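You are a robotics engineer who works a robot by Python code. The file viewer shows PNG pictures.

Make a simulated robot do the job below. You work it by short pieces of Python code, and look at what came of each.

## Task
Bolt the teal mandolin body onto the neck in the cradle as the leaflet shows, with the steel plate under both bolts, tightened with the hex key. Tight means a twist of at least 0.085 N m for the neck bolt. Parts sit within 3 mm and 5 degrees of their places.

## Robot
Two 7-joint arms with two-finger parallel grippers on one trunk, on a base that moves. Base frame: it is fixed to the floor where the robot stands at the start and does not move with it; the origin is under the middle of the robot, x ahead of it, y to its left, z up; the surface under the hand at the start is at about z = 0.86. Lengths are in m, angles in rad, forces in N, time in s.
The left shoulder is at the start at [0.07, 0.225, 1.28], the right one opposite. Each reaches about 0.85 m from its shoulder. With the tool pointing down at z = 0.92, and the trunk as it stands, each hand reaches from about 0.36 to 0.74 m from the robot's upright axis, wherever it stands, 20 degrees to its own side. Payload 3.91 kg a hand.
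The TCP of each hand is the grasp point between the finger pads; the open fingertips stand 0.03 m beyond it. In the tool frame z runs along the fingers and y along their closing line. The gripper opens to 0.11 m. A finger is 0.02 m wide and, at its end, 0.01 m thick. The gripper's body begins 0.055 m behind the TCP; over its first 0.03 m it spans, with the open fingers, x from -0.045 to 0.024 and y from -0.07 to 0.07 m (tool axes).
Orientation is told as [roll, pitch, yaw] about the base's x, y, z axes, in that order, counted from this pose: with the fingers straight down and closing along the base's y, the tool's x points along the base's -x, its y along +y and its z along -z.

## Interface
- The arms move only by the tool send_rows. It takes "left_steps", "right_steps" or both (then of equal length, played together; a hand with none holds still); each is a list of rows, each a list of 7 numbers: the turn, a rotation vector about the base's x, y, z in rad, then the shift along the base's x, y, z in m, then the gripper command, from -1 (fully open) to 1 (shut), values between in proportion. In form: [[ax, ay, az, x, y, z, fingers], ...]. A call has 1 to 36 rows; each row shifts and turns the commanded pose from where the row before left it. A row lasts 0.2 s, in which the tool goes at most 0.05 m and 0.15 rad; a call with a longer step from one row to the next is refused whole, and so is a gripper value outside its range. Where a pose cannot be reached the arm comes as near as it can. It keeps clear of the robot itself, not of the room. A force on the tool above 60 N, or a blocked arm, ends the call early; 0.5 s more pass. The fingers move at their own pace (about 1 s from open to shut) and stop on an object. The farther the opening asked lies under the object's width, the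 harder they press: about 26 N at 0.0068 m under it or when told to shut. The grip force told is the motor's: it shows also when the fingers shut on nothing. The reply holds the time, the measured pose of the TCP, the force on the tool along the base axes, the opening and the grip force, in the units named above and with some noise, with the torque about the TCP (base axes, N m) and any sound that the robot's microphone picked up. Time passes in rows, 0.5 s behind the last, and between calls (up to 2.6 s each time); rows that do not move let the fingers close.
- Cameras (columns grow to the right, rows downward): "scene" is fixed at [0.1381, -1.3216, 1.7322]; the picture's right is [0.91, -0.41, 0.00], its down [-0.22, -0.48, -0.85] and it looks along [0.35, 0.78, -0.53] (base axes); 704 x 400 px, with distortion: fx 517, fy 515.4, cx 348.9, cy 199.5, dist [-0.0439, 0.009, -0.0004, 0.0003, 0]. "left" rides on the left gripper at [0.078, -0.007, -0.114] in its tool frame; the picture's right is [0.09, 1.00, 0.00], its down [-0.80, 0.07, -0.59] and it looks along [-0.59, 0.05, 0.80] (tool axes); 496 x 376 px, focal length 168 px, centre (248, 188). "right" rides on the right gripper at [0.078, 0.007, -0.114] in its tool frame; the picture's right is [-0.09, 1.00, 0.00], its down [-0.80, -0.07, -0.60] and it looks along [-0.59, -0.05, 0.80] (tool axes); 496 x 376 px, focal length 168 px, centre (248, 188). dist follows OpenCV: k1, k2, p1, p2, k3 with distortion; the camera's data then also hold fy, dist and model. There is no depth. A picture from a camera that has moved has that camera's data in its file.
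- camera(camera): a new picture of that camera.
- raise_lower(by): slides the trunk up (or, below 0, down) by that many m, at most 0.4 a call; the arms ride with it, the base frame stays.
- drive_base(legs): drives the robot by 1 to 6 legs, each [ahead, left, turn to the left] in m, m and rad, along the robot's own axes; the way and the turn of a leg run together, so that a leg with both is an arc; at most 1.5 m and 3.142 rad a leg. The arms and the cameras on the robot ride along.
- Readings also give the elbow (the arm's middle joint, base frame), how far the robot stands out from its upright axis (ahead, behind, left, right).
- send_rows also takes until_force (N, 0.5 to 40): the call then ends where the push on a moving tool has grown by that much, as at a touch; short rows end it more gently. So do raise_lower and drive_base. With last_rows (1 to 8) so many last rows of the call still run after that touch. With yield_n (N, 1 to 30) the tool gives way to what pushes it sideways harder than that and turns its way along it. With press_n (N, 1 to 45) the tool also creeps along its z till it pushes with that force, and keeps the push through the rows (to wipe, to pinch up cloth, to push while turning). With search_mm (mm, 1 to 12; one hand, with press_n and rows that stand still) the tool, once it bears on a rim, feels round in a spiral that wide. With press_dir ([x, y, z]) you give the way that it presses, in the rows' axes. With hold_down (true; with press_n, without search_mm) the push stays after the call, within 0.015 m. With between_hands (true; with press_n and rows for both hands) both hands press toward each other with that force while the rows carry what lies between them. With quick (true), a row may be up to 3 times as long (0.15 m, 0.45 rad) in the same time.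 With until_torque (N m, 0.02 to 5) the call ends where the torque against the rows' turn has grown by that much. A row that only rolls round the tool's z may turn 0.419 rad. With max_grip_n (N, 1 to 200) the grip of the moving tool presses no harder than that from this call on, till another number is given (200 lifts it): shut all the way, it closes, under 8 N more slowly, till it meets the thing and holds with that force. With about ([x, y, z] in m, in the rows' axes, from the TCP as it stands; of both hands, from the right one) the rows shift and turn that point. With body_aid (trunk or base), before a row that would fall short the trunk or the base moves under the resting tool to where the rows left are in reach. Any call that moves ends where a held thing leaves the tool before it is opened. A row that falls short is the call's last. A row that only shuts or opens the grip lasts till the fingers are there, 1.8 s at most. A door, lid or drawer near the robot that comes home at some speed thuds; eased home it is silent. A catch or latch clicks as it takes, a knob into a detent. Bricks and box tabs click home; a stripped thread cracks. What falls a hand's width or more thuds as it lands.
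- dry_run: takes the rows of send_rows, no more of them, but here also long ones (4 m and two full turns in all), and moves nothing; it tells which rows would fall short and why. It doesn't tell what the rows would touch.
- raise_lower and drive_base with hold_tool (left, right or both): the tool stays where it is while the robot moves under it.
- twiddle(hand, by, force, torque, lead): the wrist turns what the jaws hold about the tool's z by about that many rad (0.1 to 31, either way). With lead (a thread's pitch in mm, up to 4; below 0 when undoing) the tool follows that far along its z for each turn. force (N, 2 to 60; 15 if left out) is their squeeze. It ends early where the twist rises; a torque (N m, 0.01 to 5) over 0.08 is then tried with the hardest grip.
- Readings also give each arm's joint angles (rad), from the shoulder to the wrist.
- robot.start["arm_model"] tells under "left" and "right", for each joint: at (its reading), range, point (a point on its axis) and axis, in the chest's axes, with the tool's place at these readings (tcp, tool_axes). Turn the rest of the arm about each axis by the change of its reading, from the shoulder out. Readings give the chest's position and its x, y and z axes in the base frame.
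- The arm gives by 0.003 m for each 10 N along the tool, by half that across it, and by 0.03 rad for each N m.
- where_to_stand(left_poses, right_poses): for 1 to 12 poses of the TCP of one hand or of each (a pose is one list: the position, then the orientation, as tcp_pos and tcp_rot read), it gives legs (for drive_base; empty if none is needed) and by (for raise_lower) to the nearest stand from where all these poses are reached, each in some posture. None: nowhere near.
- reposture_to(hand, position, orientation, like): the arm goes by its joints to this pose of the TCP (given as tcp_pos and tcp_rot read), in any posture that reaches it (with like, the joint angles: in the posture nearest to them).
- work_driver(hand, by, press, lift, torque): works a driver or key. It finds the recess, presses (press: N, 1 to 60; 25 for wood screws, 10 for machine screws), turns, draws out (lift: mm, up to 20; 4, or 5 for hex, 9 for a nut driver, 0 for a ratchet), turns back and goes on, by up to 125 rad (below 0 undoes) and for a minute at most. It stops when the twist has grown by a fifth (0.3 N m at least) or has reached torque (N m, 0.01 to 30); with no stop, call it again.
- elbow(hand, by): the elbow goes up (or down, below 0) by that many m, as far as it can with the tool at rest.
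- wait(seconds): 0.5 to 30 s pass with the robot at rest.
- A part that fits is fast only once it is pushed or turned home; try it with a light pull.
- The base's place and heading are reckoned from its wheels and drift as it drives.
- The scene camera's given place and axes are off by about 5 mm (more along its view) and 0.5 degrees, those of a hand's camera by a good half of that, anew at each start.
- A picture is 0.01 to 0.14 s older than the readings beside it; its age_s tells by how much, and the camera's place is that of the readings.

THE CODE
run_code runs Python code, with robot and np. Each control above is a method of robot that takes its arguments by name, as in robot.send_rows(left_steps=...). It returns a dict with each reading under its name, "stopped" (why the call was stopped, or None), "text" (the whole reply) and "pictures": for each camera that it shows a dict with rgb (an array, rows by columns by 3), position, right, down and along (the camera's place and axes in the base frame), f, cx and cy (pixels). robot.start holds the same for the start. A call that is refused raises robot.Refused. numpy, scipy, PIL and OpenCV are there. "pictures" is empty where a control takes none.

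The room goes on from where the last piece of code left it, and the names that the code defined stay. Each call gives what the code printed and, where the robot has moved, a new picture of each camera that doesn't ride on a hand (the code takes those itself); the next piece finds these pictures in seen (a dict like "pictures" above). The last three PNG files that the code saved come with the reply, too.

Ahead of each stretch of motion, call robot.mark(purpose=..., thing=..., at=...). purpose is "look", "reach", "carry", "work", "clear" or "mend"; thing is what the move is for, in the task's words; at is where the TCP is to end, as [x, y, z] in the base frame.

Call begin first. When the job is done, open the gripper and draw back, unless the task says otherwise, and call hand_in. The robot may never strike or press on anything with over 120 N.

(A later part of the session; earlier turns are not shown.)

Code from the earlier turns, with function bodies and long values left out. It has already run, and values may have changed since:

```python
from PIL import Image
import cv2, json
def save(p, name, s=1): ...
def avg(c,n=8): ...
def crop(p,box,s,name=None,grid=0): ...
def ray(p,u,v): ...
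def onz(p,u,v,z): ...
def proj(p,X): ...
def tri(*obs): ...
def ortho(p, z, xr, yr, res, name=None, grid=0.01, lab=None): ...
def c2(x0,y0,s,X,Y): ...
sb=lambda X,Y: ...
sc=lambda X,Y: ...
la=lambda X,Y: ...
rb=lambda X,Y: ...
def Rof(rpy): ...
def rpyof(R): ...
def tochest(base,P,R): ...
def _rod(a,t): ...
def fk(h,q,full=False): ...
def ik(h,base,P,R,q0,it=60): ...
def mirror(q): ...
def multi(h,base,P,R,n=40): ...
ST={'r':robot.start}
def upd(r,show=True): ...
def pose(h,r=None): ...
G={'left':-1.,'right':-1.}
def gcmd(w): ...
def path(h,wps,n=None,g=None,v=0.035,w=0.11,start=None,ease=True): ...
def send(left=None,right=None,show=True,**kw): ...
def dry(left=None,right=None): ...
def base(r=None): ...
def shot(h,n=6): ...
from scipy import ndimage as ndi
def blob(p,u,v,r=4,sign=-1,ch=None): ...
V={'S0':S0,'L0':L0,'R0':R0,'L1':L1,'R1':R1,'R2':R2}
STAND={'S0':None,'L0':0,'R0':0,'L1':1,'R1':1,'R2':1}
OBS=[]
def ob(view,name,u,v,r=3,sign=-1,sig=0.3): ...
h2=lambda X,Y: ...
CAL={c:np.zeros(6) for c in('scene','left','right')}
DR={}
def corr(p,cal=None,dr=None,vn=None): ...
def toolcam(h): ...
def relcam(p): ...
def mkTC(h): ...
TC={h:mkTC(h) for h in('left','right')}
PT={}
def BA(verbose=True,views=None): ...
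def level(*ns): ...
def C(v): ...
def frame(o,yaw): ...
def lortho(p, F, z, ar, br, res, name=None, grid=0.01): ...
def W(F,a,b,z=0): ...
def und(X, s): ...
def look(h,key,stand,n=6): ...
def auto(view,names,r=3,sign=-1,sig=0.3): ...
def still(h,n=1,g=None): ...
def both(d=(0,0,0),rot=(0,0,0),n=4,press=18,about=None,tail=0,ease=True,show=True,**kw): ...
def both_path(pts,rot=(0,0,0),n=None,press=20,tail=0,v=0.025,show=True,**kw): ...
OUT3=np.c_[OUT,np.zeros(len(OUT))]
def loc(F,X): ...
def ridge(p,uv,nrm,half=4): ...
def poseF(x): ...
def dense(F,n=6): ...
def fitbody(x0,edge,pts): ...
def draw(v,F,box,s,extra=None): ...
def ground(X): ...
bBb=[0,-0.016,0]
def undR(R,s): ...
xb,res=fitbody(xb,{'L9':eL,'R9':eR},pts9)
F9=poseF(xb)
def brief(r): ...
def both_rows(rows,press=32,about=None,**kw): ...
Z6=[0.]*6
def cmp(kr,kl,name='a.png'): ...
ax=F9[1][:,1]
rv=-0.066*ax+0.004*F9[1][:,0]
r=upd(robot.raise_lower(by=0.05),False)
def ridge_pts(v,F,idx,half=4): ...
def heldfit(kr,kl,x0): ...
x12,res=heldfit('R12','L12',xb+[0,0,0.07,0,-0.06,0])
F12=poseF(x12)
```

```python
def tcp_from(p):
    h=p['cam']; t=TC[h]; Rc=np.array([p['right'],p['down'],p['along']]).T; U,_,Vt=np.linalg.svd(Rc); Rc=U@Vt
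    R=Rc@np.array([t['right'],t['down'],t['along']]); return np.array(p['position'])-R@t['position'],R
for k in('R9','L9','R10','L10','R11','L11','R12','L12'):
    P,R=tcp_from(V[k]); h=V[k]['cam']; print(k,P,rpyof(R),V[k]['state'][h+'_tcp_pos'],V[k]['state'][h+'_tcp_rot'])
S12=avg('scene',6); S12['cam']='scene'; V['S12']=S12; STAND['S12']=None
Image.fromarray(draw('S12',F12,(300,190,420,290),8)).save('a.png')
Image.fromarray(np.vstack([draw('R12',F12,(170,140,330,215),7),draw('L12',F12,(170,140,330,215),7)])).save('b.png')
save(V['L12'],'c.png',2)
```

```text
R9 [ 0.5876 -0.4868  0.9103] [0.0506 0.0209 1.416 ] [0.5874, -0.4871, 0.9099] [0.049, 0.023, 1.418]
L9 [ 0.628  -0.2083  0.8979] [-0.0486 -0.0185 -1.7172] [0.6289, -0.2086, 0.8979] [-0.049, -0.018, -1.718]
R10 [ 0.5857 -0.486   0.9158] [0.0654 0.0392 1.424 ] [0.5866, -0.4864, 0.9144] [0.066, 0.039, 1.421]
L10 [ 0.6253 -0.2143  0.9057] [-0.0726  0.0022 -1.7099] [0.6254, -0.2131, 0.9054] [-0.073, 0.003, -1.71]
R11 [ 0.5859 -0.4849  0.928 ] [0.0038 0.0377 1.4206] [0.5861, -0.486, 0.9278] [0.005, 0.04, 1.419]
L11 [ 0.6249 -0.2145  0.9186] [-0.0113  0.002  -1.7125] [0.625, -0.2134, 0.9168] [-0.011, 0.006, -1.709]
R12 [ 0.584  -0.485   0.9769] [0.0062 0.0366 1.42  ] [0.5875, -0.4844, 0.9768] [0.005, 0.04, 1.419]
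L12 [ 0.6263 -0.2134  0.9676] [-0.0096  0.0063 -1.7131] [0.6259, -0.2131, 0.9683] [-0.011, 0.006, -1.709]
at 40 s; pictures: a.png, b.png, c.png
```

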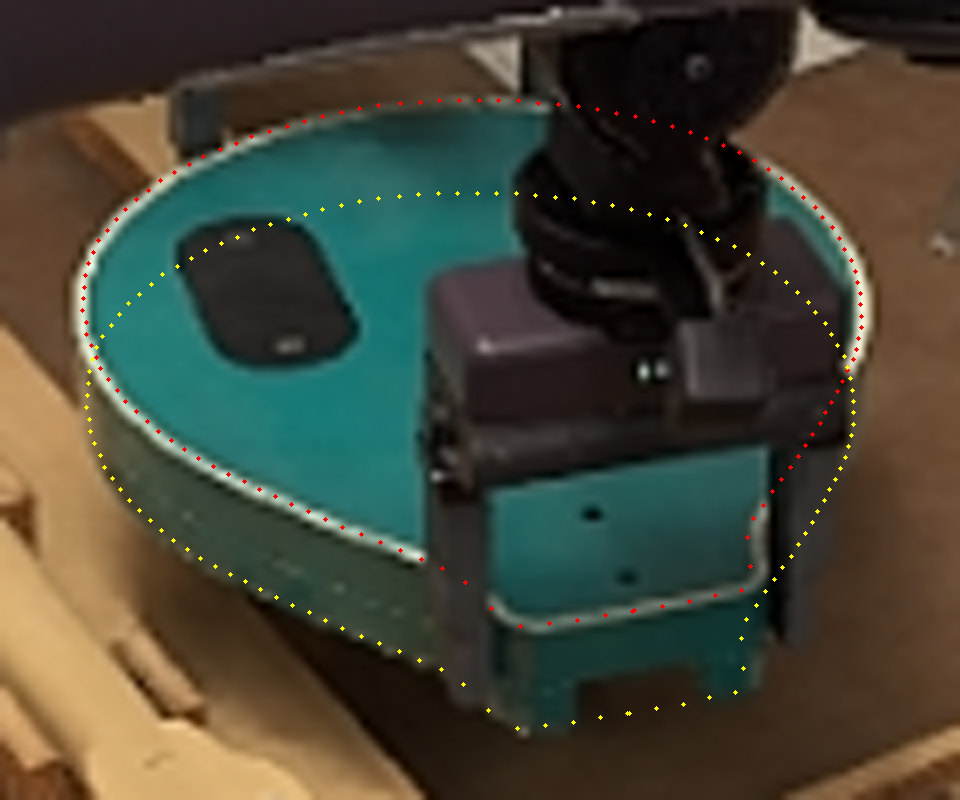

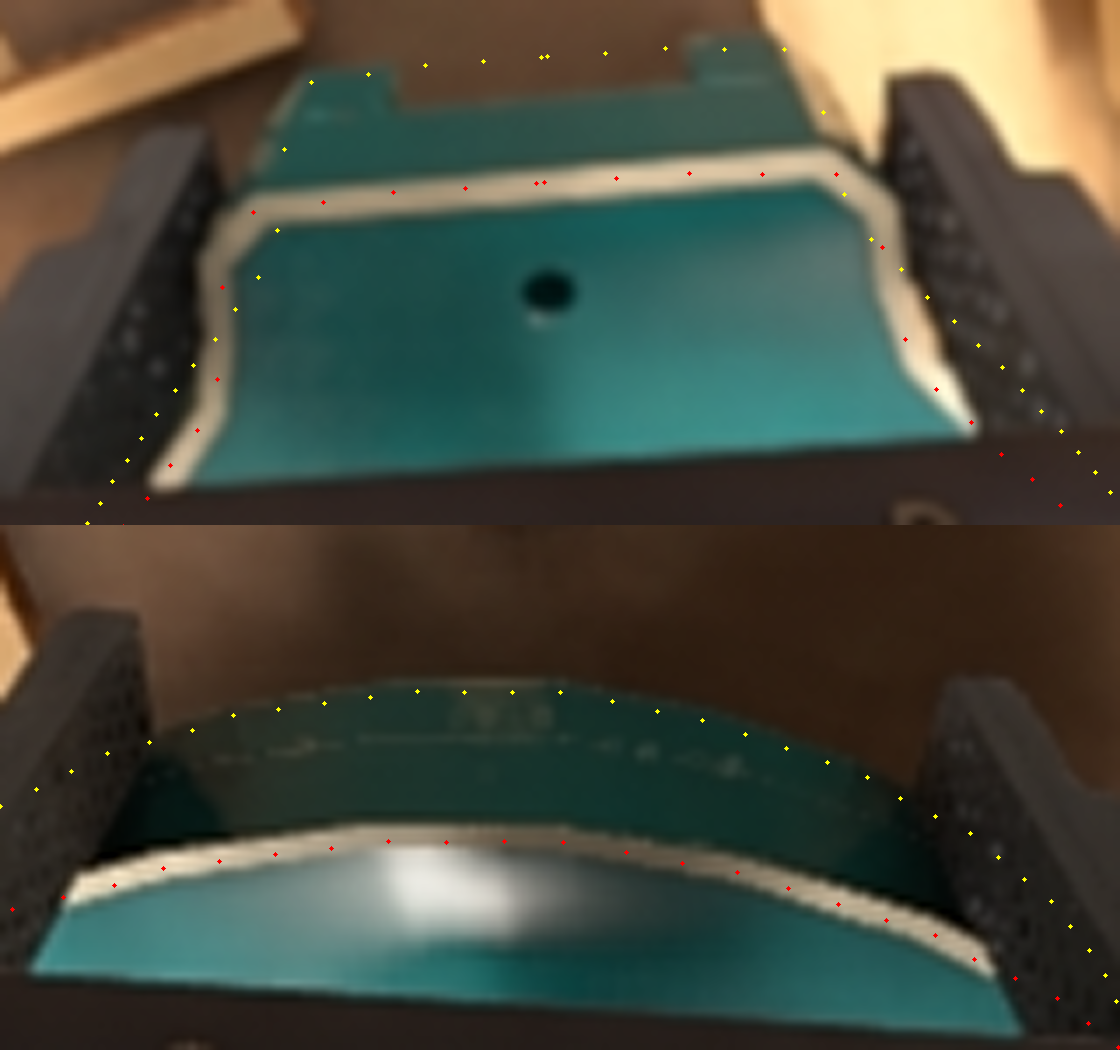

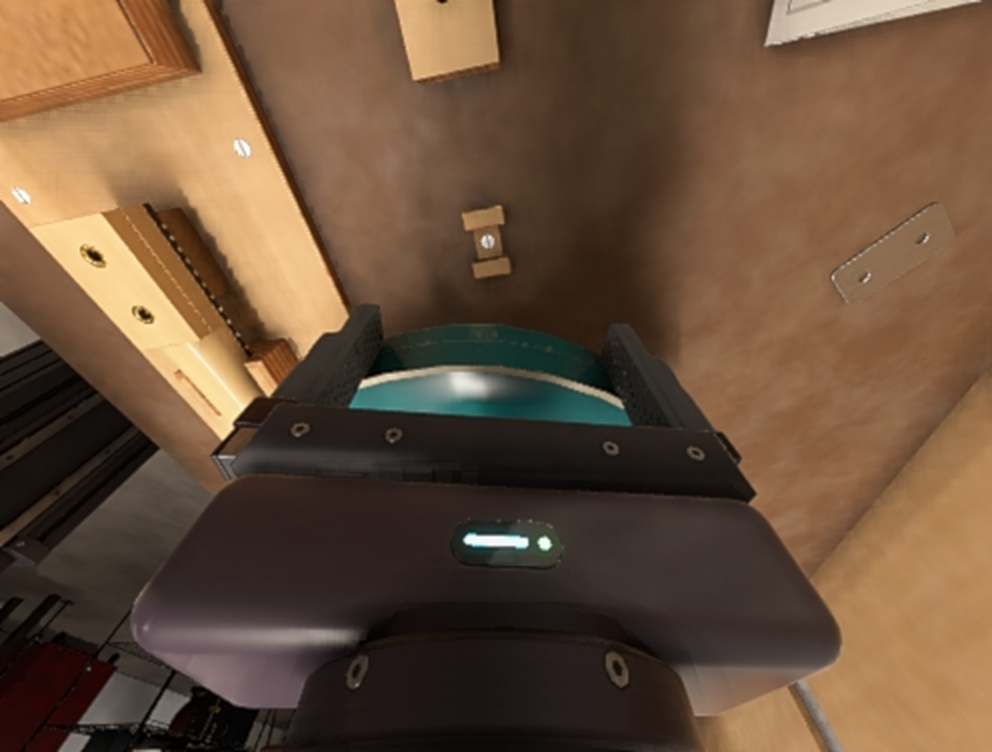

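```python
def leg_to(x,y,hd):
    bx,by,bh,_=base(); dth=hd-bh; d=(_rod([0,0,1],-bh)@[x-bx,y-by,0])[:2]
    if abs(dth)>1e-4:
        Vm=np.array([[np.sin(dth),-(1-np.cos(dth))],[1-np.cos(dth),np.sin(dth)]])/dth; d=np.linalg.solve(Vm,d)
    return [float(d[0]),float(d[1]),float(dth)]
FN=frame((PT['nA']+PT['nB'])/2,0.111)
bx,by,bh,_=base(); dth=0.111+0.148; o=np.array([0.588,-0.4655,0]); tgt=W(FN,0,0.036)
nb=tgt[:2]-(_rod([0,0,1],dth)@(o-[bx,by,0]))[:2]; leg=leg_to(nb[0],nb[1],bh+dth); print(nb,leg)
robot.mark(purpose='carry',thing='teal mandolin body',at=[0.428,-0.171,0.977])
r=upd(robot.drive_base(legs=[leg]),False); brief(r); print(r['robot x, y, heading'])
look('right','R13',2); look('left','L13',2); save(V['R13'],'a.png',2); save(V['L13'],'b.png',2); cmp(('R12','R13'),('L12','L13'),'c.png')
```

```text
[ 0.0063 -0.2032] [-0.13640577597718087, 0.22368604064979072, 0.259]
t 42.1 stopped None
left [0.4011, 0.0977, 0.9698] [-0.008, 0.009, -1.459] F [-3.9, 31.6, -4.8] T [-0.03, 0.13, -0.02] open 0.1098 0.4
right [0.4298, -0.1743, 0.9775] [0.002, 0.037, 1.669] F [1.9, -32.0, -3.8] T [-0.14, -0.12, 0.24] open 0.0888 25.4
[0.0081, -0.202, 0.245]
at 42 s; pictures: scene, a.png, b.png, c.png
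```

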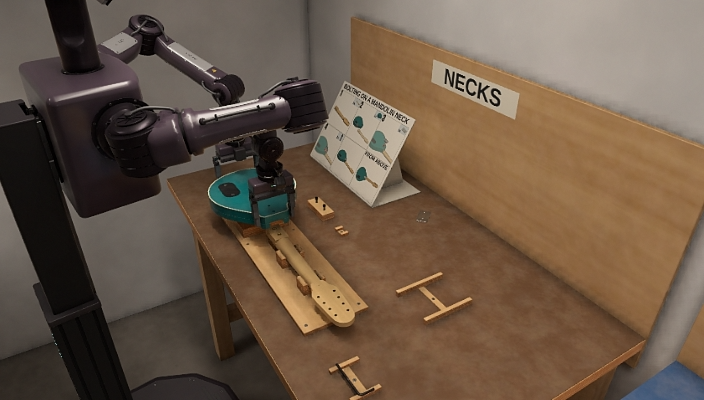

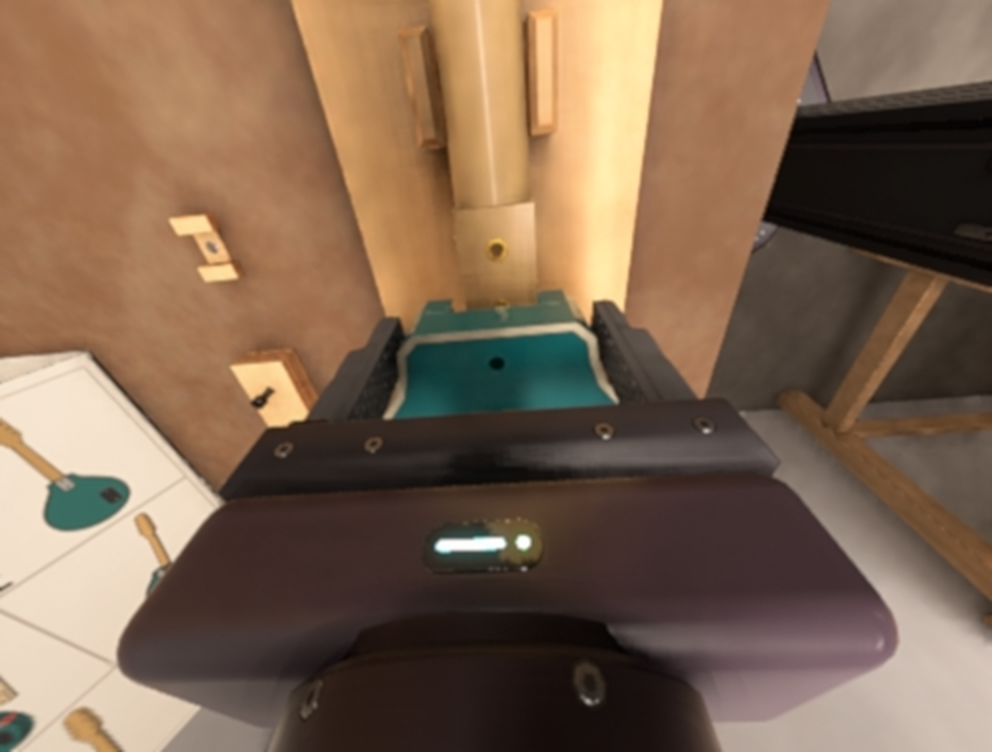

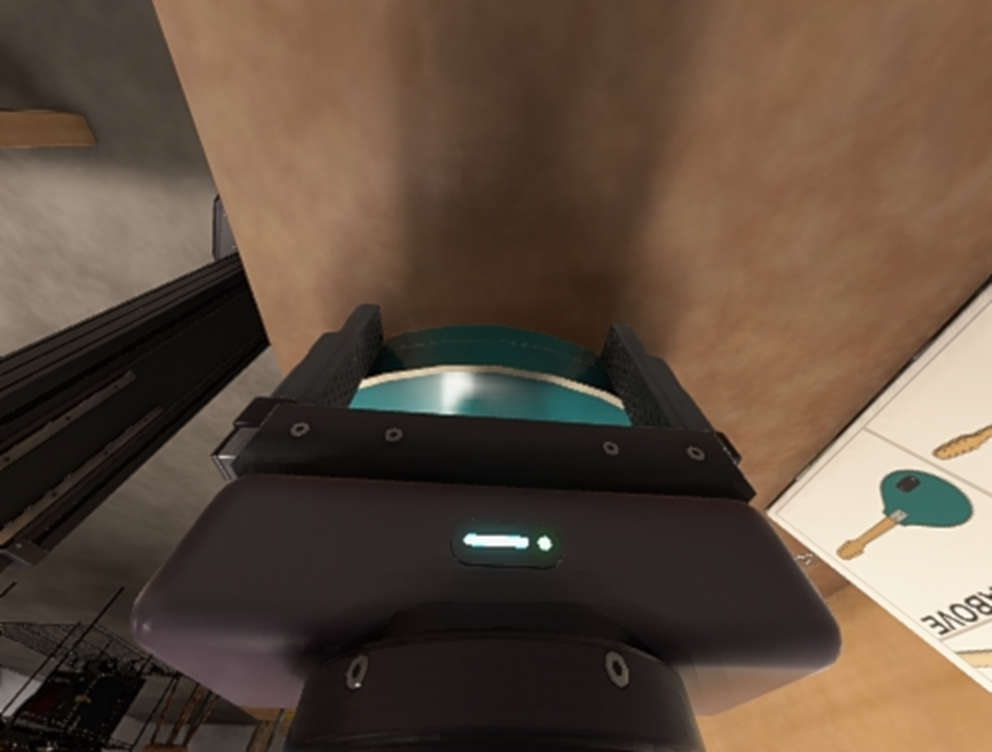

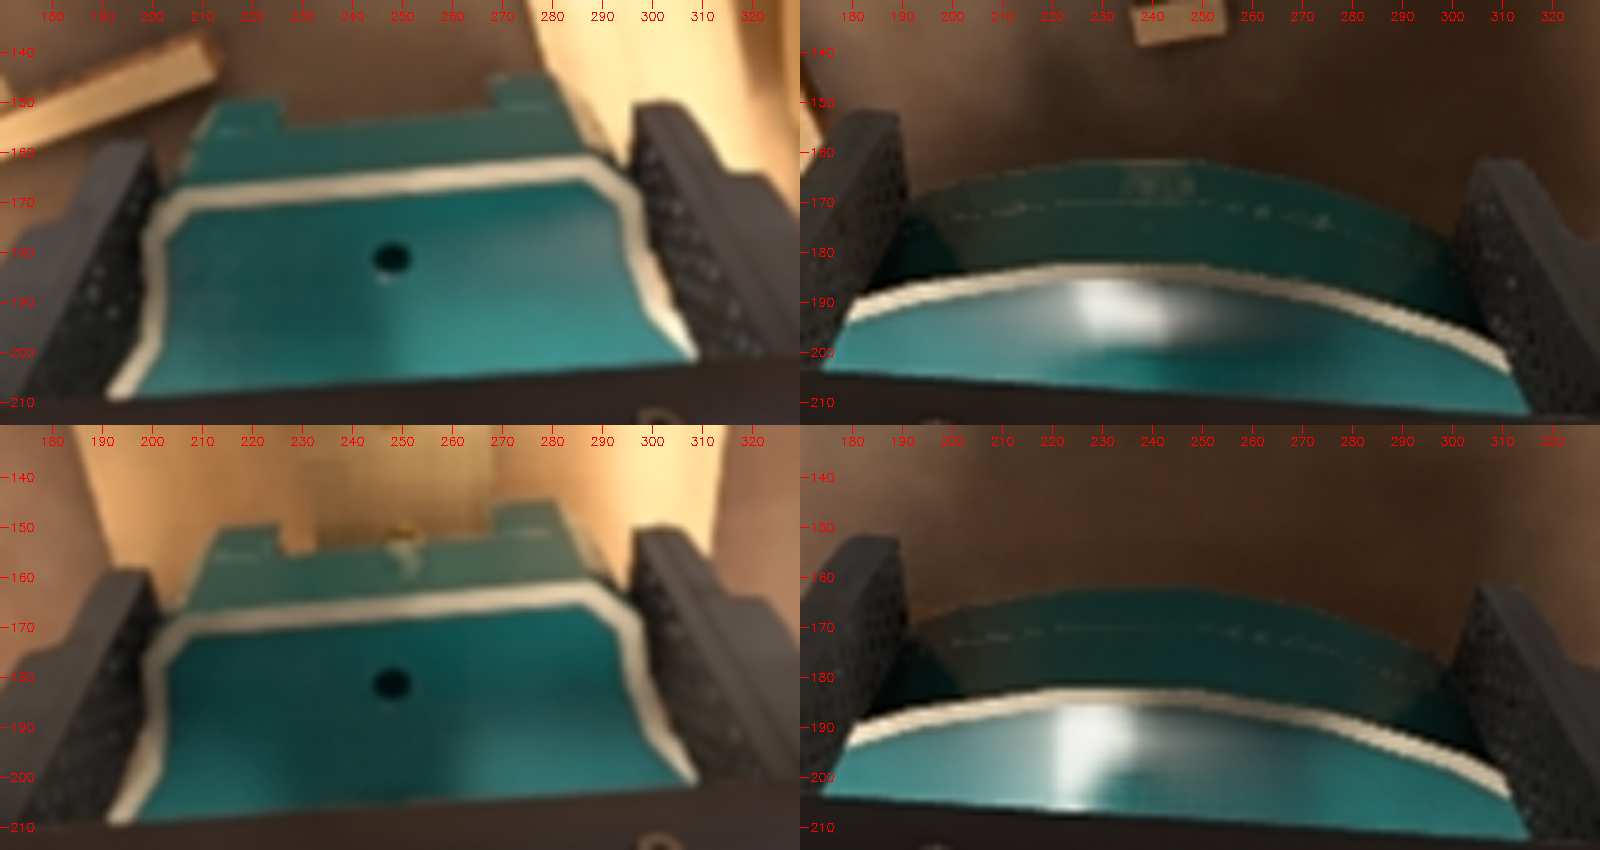

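```python
S13=avg('scene',8); S13['cam']='scene'; V['S13']=S13; STAND['S13']=None
look('right','R13',2); look('left','L13',2)
for k in('R13','L13'):
    P,R=tcp_from(V[k]); print(k,P,rpyof(R))
DR[2]=DR[1].copy()
auto('R13',['nB'],3,-1,.3); auto('R13',['rs'],3,-1,.5)
auto('L12',['nA','nB'],5); auto('L12',['s1','s2','rs'],6,1,.4)
s=BA(False); print(DR,CAL)
FN=frame((PT['nA']+PT['nB'])/2,0.111); print(FN[0])
lortho(C('R13'),FN,0,(-0.04,0.04),(-0.12,0.03),0.000125,'a.png',0.01)
crop(S13,(200,155,310,250),10,'b.png',10)
crop(V['R13'],(200,90,300,190),10,'c.png',10)
```

```text
R13 [ 0.4303 -0.1747  0.9762] [0.0001 0.0355 1.673 ]
L13 [0.4008 0.0972 0.9679] [-0.007   0.0094 -1.4614]
nB 246.6 124.0 [247.9 124.4]
rs 103.7 123.3 [105.2 123.3]
nA 45.3 127.6 [ 46.7 127.4]
nB 70.4 157.1 [ 72.1 157.2]
s1 8.8 97.5 [10.3 97.4]
s2 119.7 73.4 [120.7  73.5]
rs 243.0 120.2 [243.2 120.1]
{1: array([-0.0003,  0.0008,  0.0014]), 2: array([0.0015, 0.0001, 0.0035])} {'scene': array([-0.0012,  0.0011,  0.0107, -0.0008, -0.002 ,  0.001 ]), 'left': array([ 0.0013,  0.0006, -0.0025,  0.0044, -0.002 , -0.0013]), 'right': array([ 0.0001,  0.0012,  0.0023, -0.0018, -0.0006,  0.0008])}
[ 0.4302 -0.1878  0.9167]
at 42 s; pictures: a.png, b.png, c.png
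```

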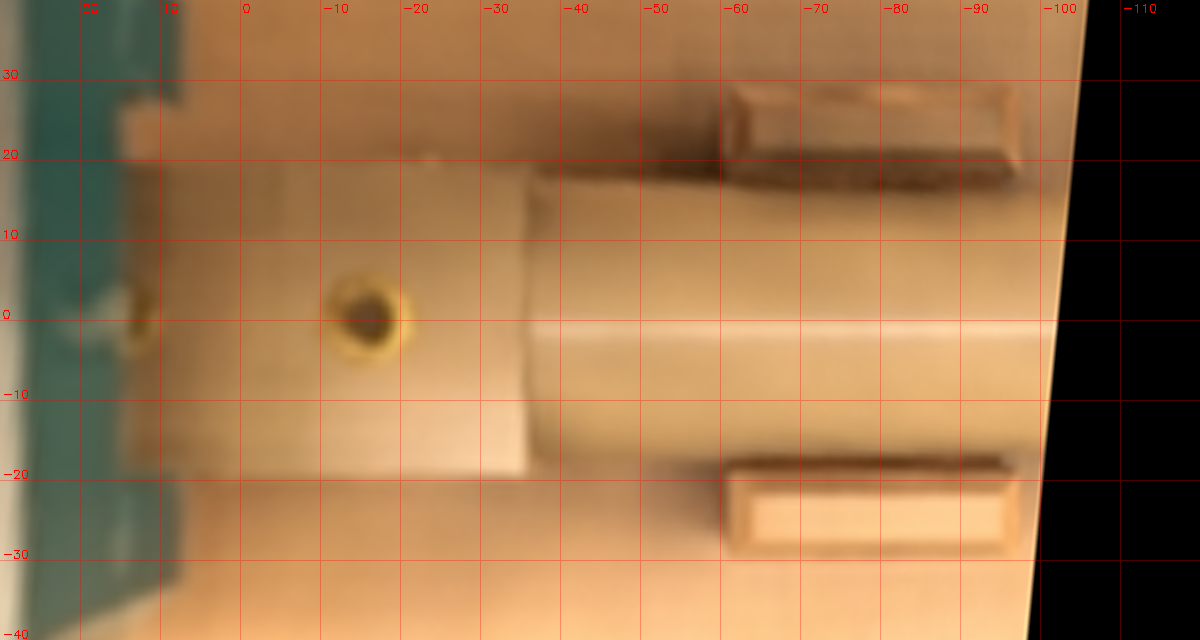

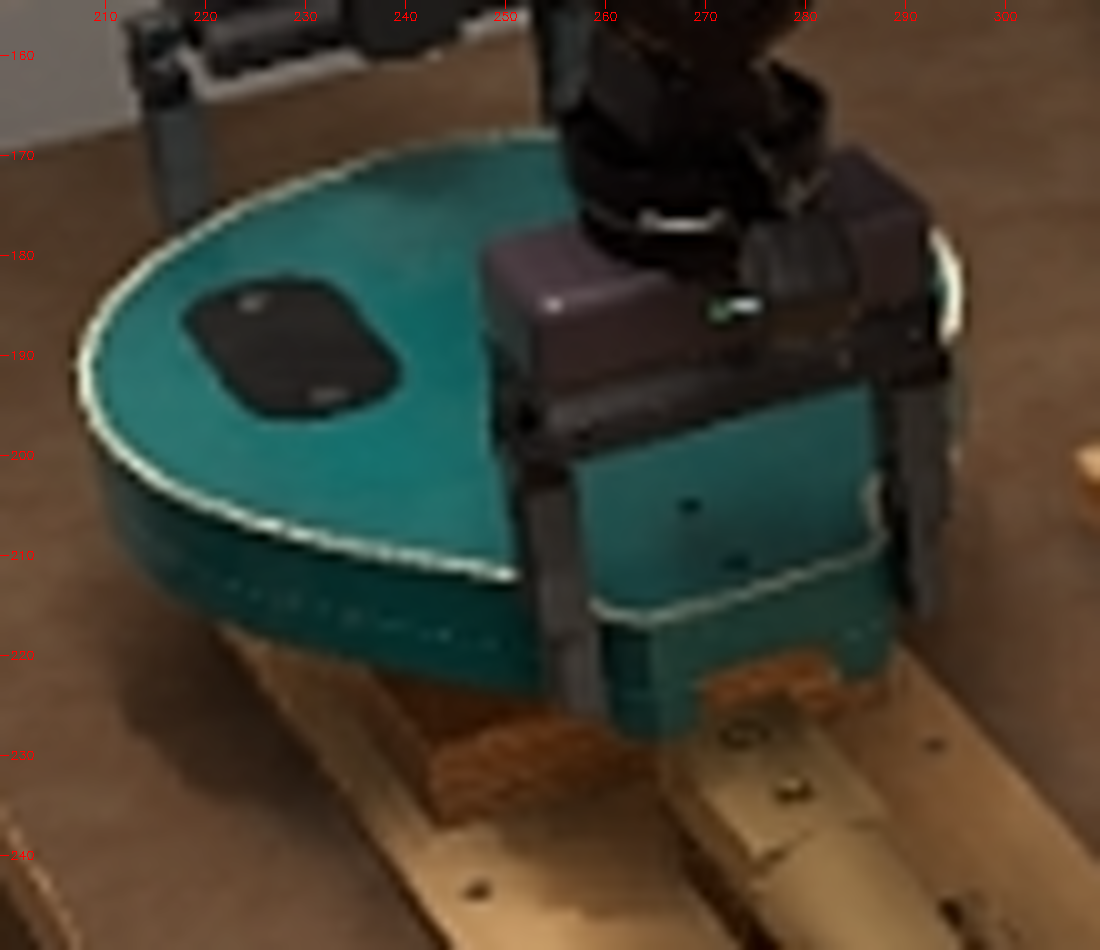

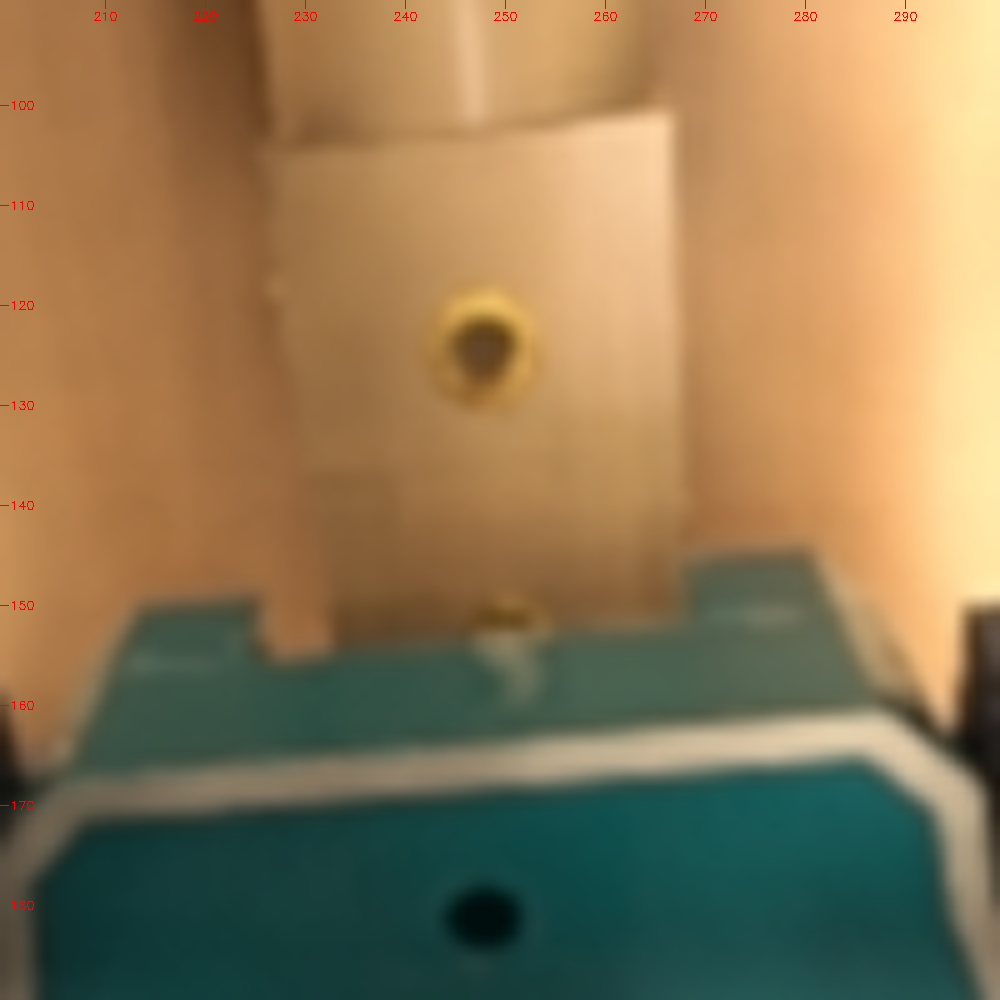

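```python
OBS[:]=[o for o in OBS if o[0]!='L12']
s=BA(False); print(DR); FN=frame((PT['nA']+PT['nB'])/2,0.111); print(FN[0])
# body as seen in each hand camera (fixed while it does not slip)
def rid(v,p,n,half=3.5): return ridge(V[v],np.array(p,float),np.array(n,float),half)[0]
def heldfit(kr,kl,x0,ks=None,eS=None):
    eL=[rid(kl,p,(0,1)) for p in [(186,189.3),(200,186.2),(212,184.7),(256,184.8),(270,187),(284,191),(296,195),(306,199.3)]]
    eR=[rid(kr,p,(0,1)) for p in [(212,168.5),(230,167),(248,166),(266,165),(283,163.7)]]+[rid(kr,p,(1,0)) for p in [(199.7,183),(200.3,192),(295.5,175),(297.3,184)]]
    E={kl:eL,kr:eR}
    if ks: E[ks]=eS
    return fitbody(x0,E,[(kr,bBb,blob(V[kr],248,181,5))]*2)
eS=[c2(200,155,10,*p) for p in [(85,380),(150,478),(270,527),(400,556),(500,574),(700,609),(800,575),(150,265),(330,177),(500,137),(953,280)]]
x0=np.r_[W(FN,0,0.036,0.055),0,0,0.11]
for a in((),('S13',eS)):
    x,res=heldfit('R13','L13',x0,*a); print(x,loc(FN,x[:3]),res.round(1))
F13=poseF(x)
q=C('R13'); zt=W(F13,0,-0.016)[2]
print('hole bB in neck frame',loc(FN,onz(q,*blob(V['R13'],248,181,5),zt)),'nB',loc(FN,onz(q,*blob(V['R13'],248,124,3),FN[0][2])))
print('tcps',loc(F13,tcp_from(C('R13'))[0]),loc(F13,tcp_from(C('L13'))[0]))
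Fm=frame(FN[0],0.111)
a=lortho(q,Fm,zt-0.038-FN[0][2],(-0.04,0.04),(-0.01,0.03),0.0001,None,0.005); b_=lortho(q,Fm,zt-0.022-FN[0][2],(-0.04,0.04),(-0.01,0.03),0.0001,None,0.005); c_=lortho(q,Fm,zt-FN[0][2],(-0.04,0.04),(-0.01,0.03),0.0001,None,0.005)
Image.fromarray(np.hstack([a,b_,c_])).save('a.png')
```

```text
{1: array([-0.0001,  0.0008,  0.0012]), 2: array([0.0013, 0.0005, 0.0017])}
[ 0.4302 -0.1876  0.9172]
[ 0.4297 -0.1552  0.9726 -0.0027  0.0002  0.1065] [0.0031 0.0323 0.0554] [ 0.1  0.1 -0.1 -0.2 -0.   0.   0.2 -0.1  0.8 -0.4 -0.6 -0.6  0.6 -0.2
  0.3  0.1 -0.1 -0.   0.2 -0.   0.2]
[ 0.4296 -0.1555  0.9729 -0.0058 -0.0009  0.1094] [0.0031 0.032  0.0556] [-0.2 -0.1 -0.3 -0.2 -0.1  0.1  0.2  0.2  0.8 -0.4 -0.6 -0.8  0.4 -0.4
  0.2 -0.1 -0.3  0.5  0.6  0.3  0.1  0.2  0.2 -0.2 -0.  -0.5 -0.3 -0.1
 -0.1  0.1 -0.1  0.1]
hole bB in neck frame [0.003  0.0159 0.0557] nB [ 0.0001 -0.016   0.    ]
tcps [-0.0001 -0.0162  0.0022] [ 0.0003  0.2563 -0.0014]
at 42 s; pictures: a.png
```

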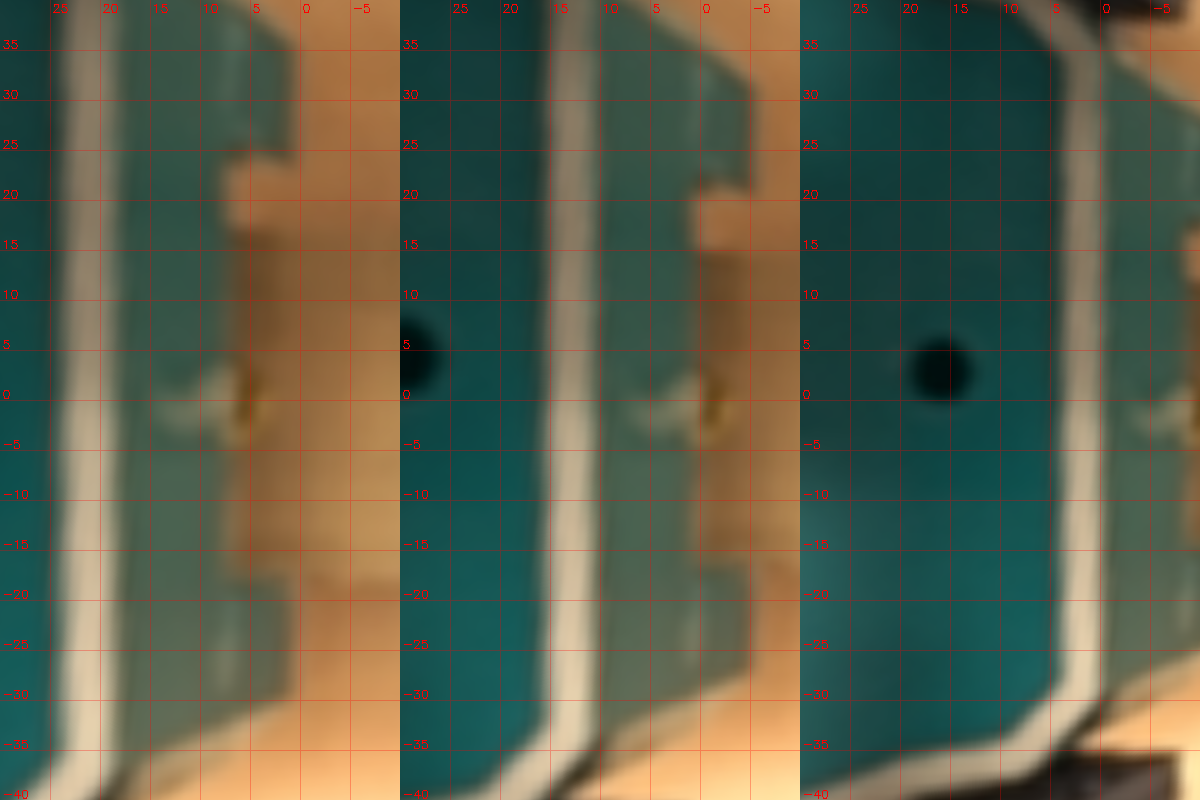

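```python
def prof(vec,n,tail=2):
    wt=np.ones(n)
    if n>=5: wt[0]=wt[-1]=0.4; wt[1]=wt[-2]=0.8
    wt/=wt.sum(); return [list(np.array(vec)*w) for w in wt]+[Z6]*tail
Rn=undR(FN[1],2)
def nvec(rot,d): return np.r_[Rn@np.array(rot,float),Rn@np.array(d,float)]
ab=Rn@[0,0.016,0]
robot.mark(purpose='carry',thing='teal mandolin body',at=[0.431,-0.204,0.942])
r=both_rows(prof(nvec([0.003,0,0.003],[-0.003,-0.029,-0.0145]),11,3),about=ab)
def relmeas(k):
    look('right','R%d'%k,2); look('left','L%d'%k,2)
    x,res=heldfit('R%d'%k,'L%d'%k,np.r_[W(FN,0,0.003,0.04),0,0,0.11]); print('body in neck frame',loc(FN,x[:3]),x[3:],np.abs(res).max().round(1)); return x
x=relmeas(14)
def neckview(k,name='a.png'):
    lortho(C('R%d'%k),FN,0,(-0.04,0.04),(-0.105,0.0),0.0001,name,0.005)
neckview(14)
```

```text
t 45.1 stopped None
left [0.4011, 0.0678, 0.9539] [-0.008, 0.013, -1.461] F [-2.57, 31.36, -5.64] T [-0.03, 0.11, -0.07] open 0.1098 0.2
right [0.4305, -0.2053, 0.9621] [0.001, 0.035, 1.67] F [2.77, -31.3, -4.46] T [-0.15, -0.12, 0.24] open 0.0888 25.2
body in neck frame [-0.0001  0.003   0.0427] [-0.0167 -0.009   0.0922] 1.5
at 45 s; pictures: scene, a.png
```

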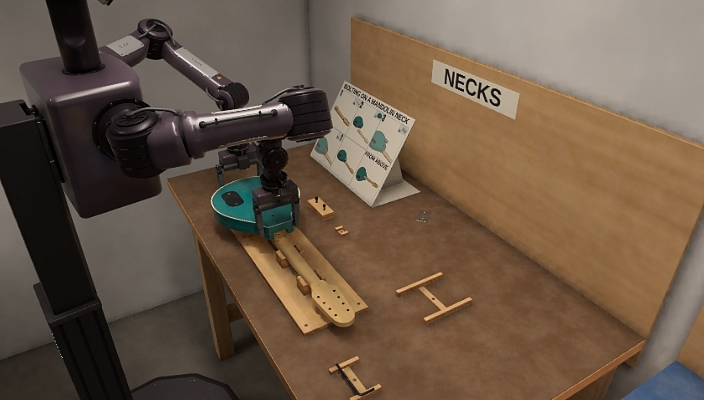

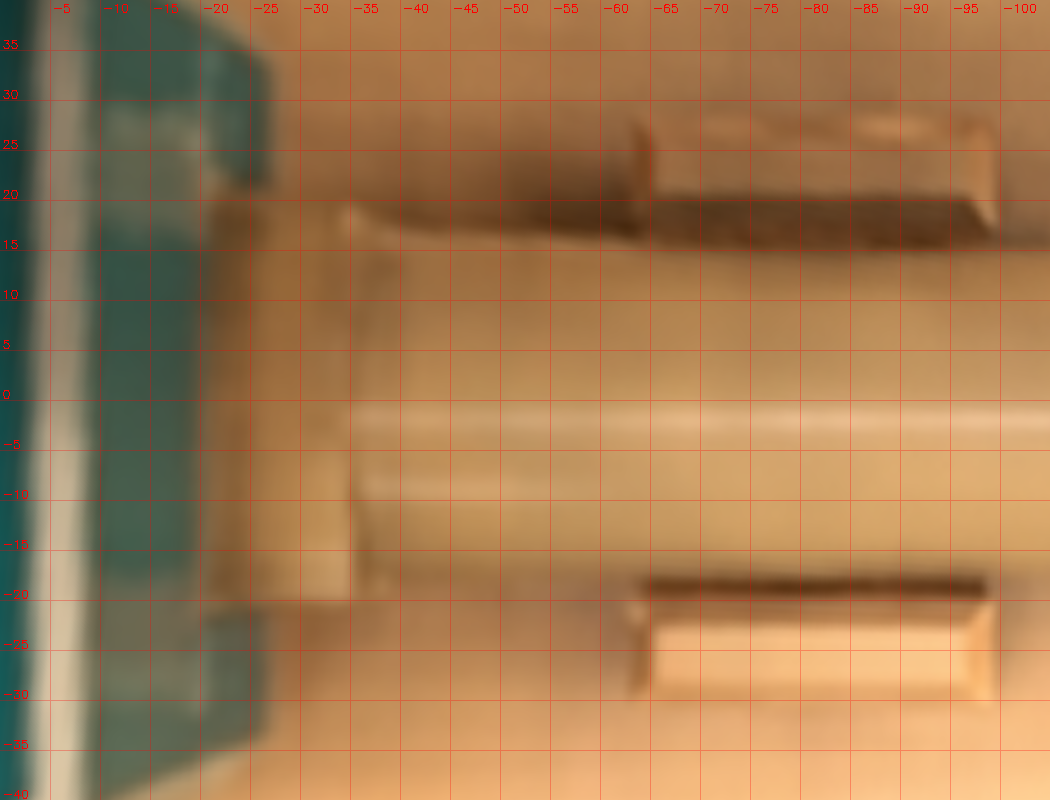

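```python
r=both_rows(prof(nvec([0.003,0,0.0],[-0.0003,0,-0.011]),6,3),about=ab)
x=relmeas(15); neckview(15)
```

```text
t 47.1 stopped None
left [0.3992, 0.0682, 0.9449] [-0.005, 0.016, -1.461] F [-2.75, 31.33, -5.47] T [-0.06, 0.14, -0.06] open 0.1098 0.2
right [0.4306, -0.2044, 0.9525] [0.002, 0.028, 1.672] F [3.04, -31.35, -4.53] T [-0.18, -0.15, 0.24] open 0.0889 25.2
body in neck frame [-0.0006  0.0013  0.0313] [-0.0071  0.0037  0.0951] 1.4
at 47 s; pictures: scene, a.png
```

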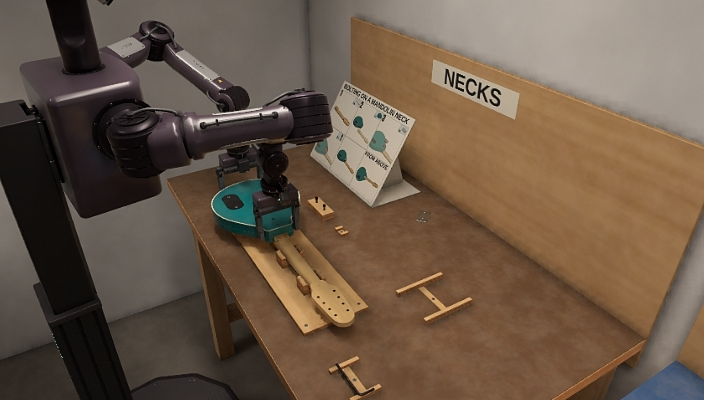

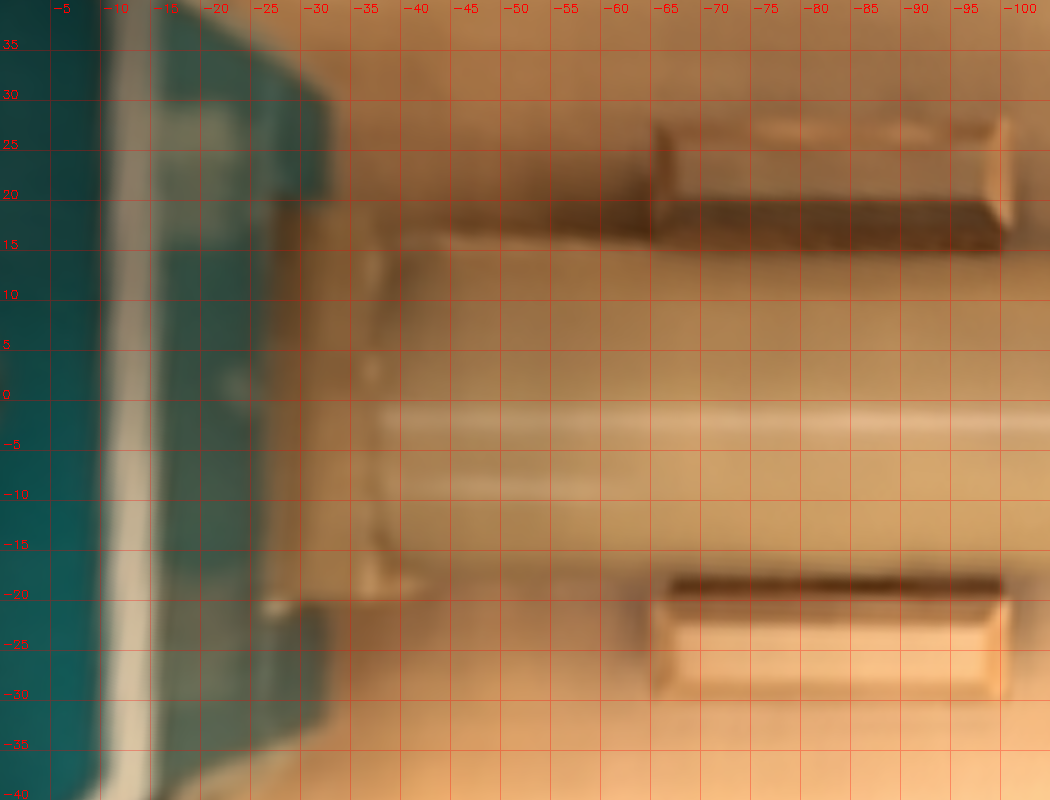

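```python
r=both_rows(prof(nvec([0.002,0,0.0],[0,-0.0005,-0.0115]),7,4),about=ab)
x=relmeas(16); neckview(16)
```

```text
t 49.5 stopped None
left [0.4004, 0.0687, 0.9366] [-0.007, 0.015, -1.461] F [-3.23, 32.55, 3.79] T [-0.08, 0.26, -0.04] open 0.1099 0.0
right [0.4297, -0.2044, 0.9431] [0.003, 0.027, 1.672] F [3.19, -31.89, 3.47] T [-0.19, -0.08, 0.23] open 0.0889 25.5
body in neck frame [-0.0004  0.0021  0.0252] [-0.0061 -0.      0.0978] 1.2
at 50 s; pictures: scene, a.png
```

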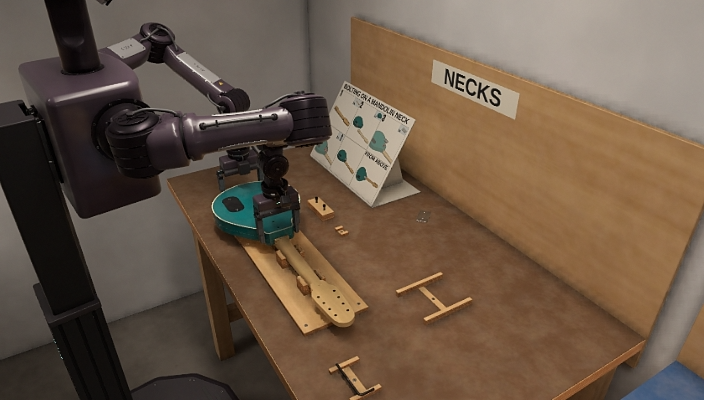

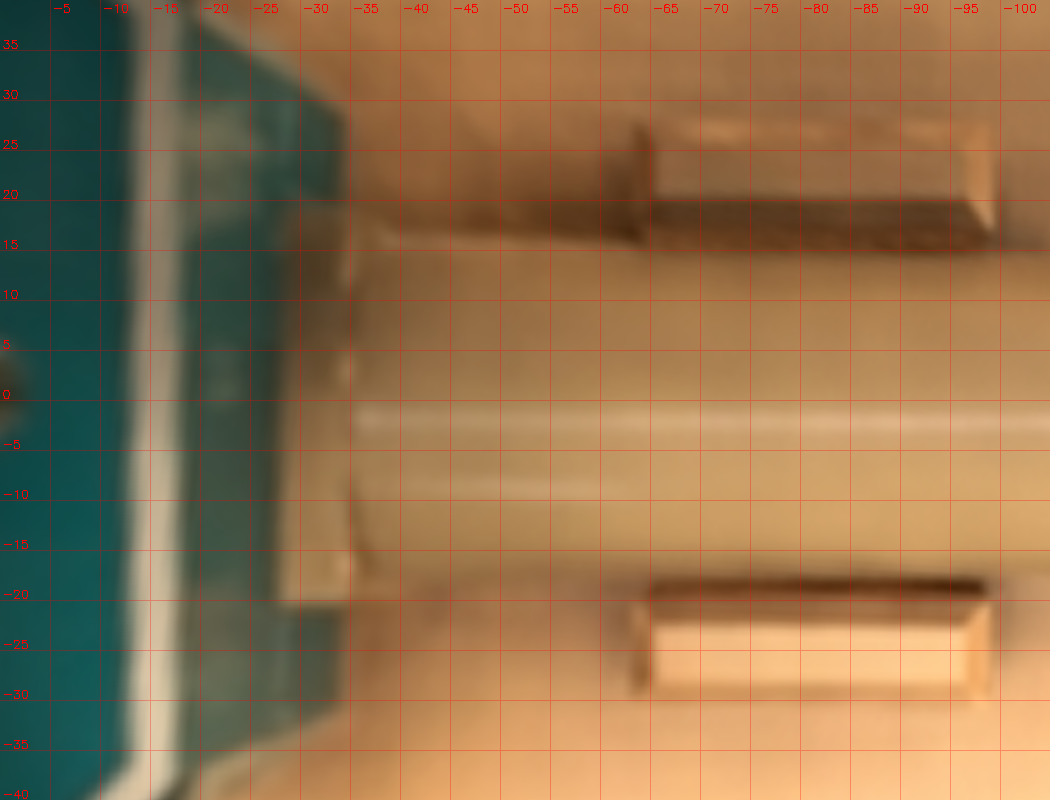

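```python
def net(r):
    F=sum(np.array(r.get(h+'_mean force',r[h+'_contact_force'])) for h in('left','right')); print('net force in neck frame',Rn.T@F)
net(ST['r'])
robot.mark(purpose='work',thing='teal mandolin body',at=[0.430,-0.207,0.943])
r=both_rows([list(nvec([0,0,0],[0,0,0.0011]))]*2+[list(nvec([0,0,0],[0,-0.0008,0]))]*4+[Z6]*5,about=ab); net(r)
x=relmeas(17); neckview(17)
```

```text
net force in neck frame [0.0322 0.6604 7.26  ]
t 52.0 stopped None
left [0.4006, 0.0656, 0.9376] [-0.007, 0.016, -1.461] F [-2.65, 33.28, -1.07] T [-0.07, 0.18, -0.11] open 0.1098 0.0
right [0.4296, -0.2065, 0.9428] [0.003, 0.027, 1.674] F [2.95, -30.28, -2.02] T [-0.2, -0.03, 0.21] open 0.0889 24.9
net force in neck frame [ 0.6255  2.9494 -3.09  ]
body in neck frame [ 0.0001 -0.0009  0.0244] [-0.0143 -0.0041  0.0994] 1.0
at 52 s; pictures: scene, a.png
```

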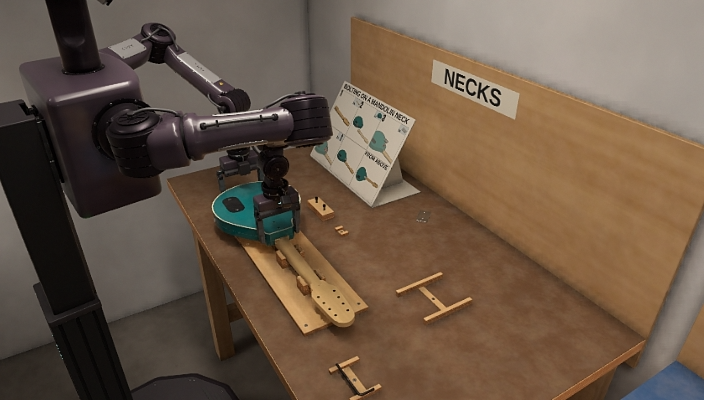

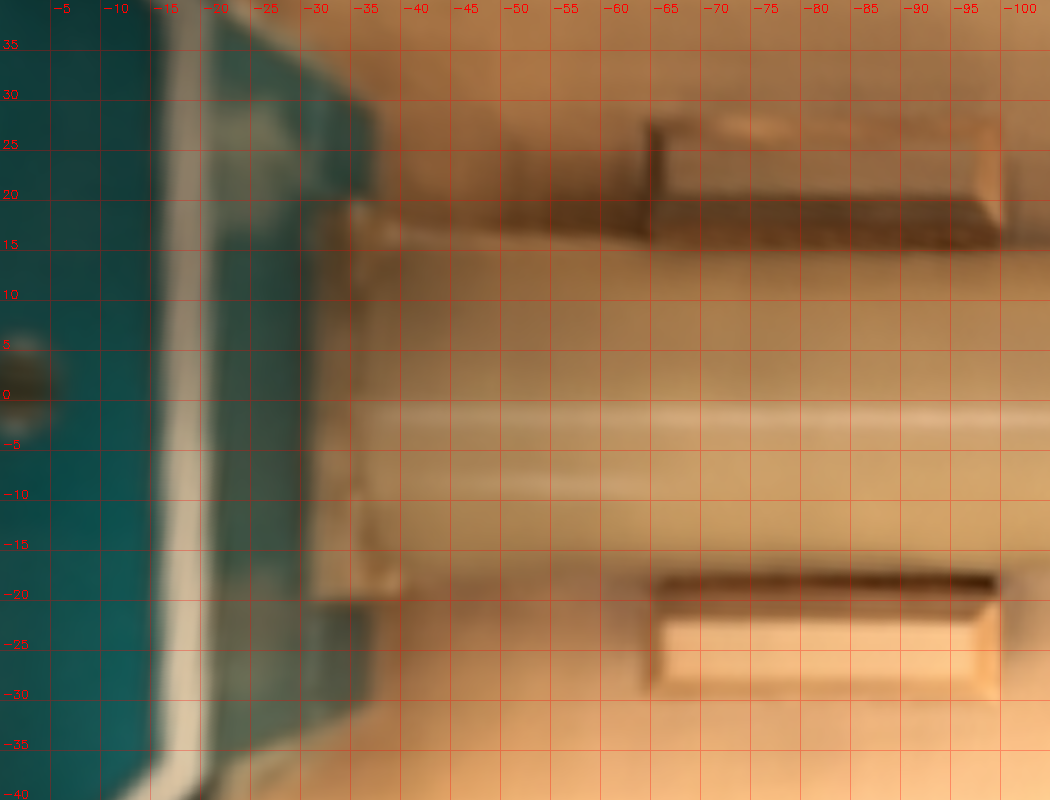

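```python
ims=[]
for k,z in((13,0),(16,0),(17,0)):
    im=lortho(C('R%d'%k),FN,z,(-0.026,0.026),(-0.05,-0.012),0.0001,None,0)
    g=im.astype(float); lo,hi=np.percentile(g,1),np.percentile(g,99.5); im=np.clip((g-lo)/(hi-lo)*255,0,255).astype(np.uint8)
    for b in np.arange(-0.015,-0.05,-0.005): c=int(round((-0.012-b)/0.0001)); cv2.line(im,(c,0),(c,12),(255,0,0),1); cv2.putText(im,'%d'%round(b*1000),(c-12,26),0,.4,(255,0,0),1)
    ims.append(im)
Image.fromarray(np.hstack(ims)).save('a.png')
def profile(k,z,a0,a1,b0,b1,ch):
    im=lortho(C('R%d'%k),FN,z,(a0,a1),(b0,b1),0.00005,None,0).astype(float); p=(im@np.array(ch)).mean(0); b=b1-0.00005*np.arange(len(p)); return b,p
def edgeat(b,p,sign):
    d=sign*np.gradient(ndi.gaussian_filter1d(p,4)); d[:8]=d[-8:]=0; i=d.argmax(); w=np.clip(d-0.5*d[i],0,None); w[np.abs(b-b[i])>0.002]=0; return round(float(w@b/w.sum())*1000,2)
for k in(13,14,15,16,17):
    print(k,'step',edgeat(*profile(k,0,-0.017,-0.008,-0.041,-0.0325,[1,1,1]),-1),end=' ')
    if k>=16: print('ceiling edge',edgeat(*profile(k,0,-0.017,0.0,-0.034,-0.024,[1,-1,0]),1),end=' ')
    print('block start/end',edgeat(*profile(k,-0.012,-0.0275,-0.0235,-0.066,-0.056,[0,0,1]),1))
zt=0.0556
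print('13 ceiling edge',edgeat(*profile(13,zt-0.022,-0.014,-0.006,-0.004,0.006,[1,-1,0]),1),'hole',loc(FN,onz(C('R13'),*blob(V['R13'],248,181,5),FN[0][2]+zt)))
print('17 hole',loc(FN,onz(C('R17'),*blob(V['R17'],248,181,5),FN[0][2]+0.022)), 'cam',loc(FN,C('R17')['position']),loc(FN,C('R16')['position']),loc(FN,C('R13')['position']))
```

```text
13 step -35.34 block start/end -64.23
14 step -34.9 block start/end -63.71
15 step -37.24 block start/end -65.41
16 step -34.84 ceiling edge -27.7 block start/end -63.35
17 step -35.95 ceiling edge -30.87 block start/end -64.17
13 ceiling edge 0.9 hole [0.003  0.016  0.0556]
17 hole [-0.     -0.0148  0.022 ] cam [-0.0074 -0.0921  0.141 ] [-0.0079 -0.0892  0.1413] [-0.0046 -0.0585  0.1742]
at 52 s; pictures: a.png
```

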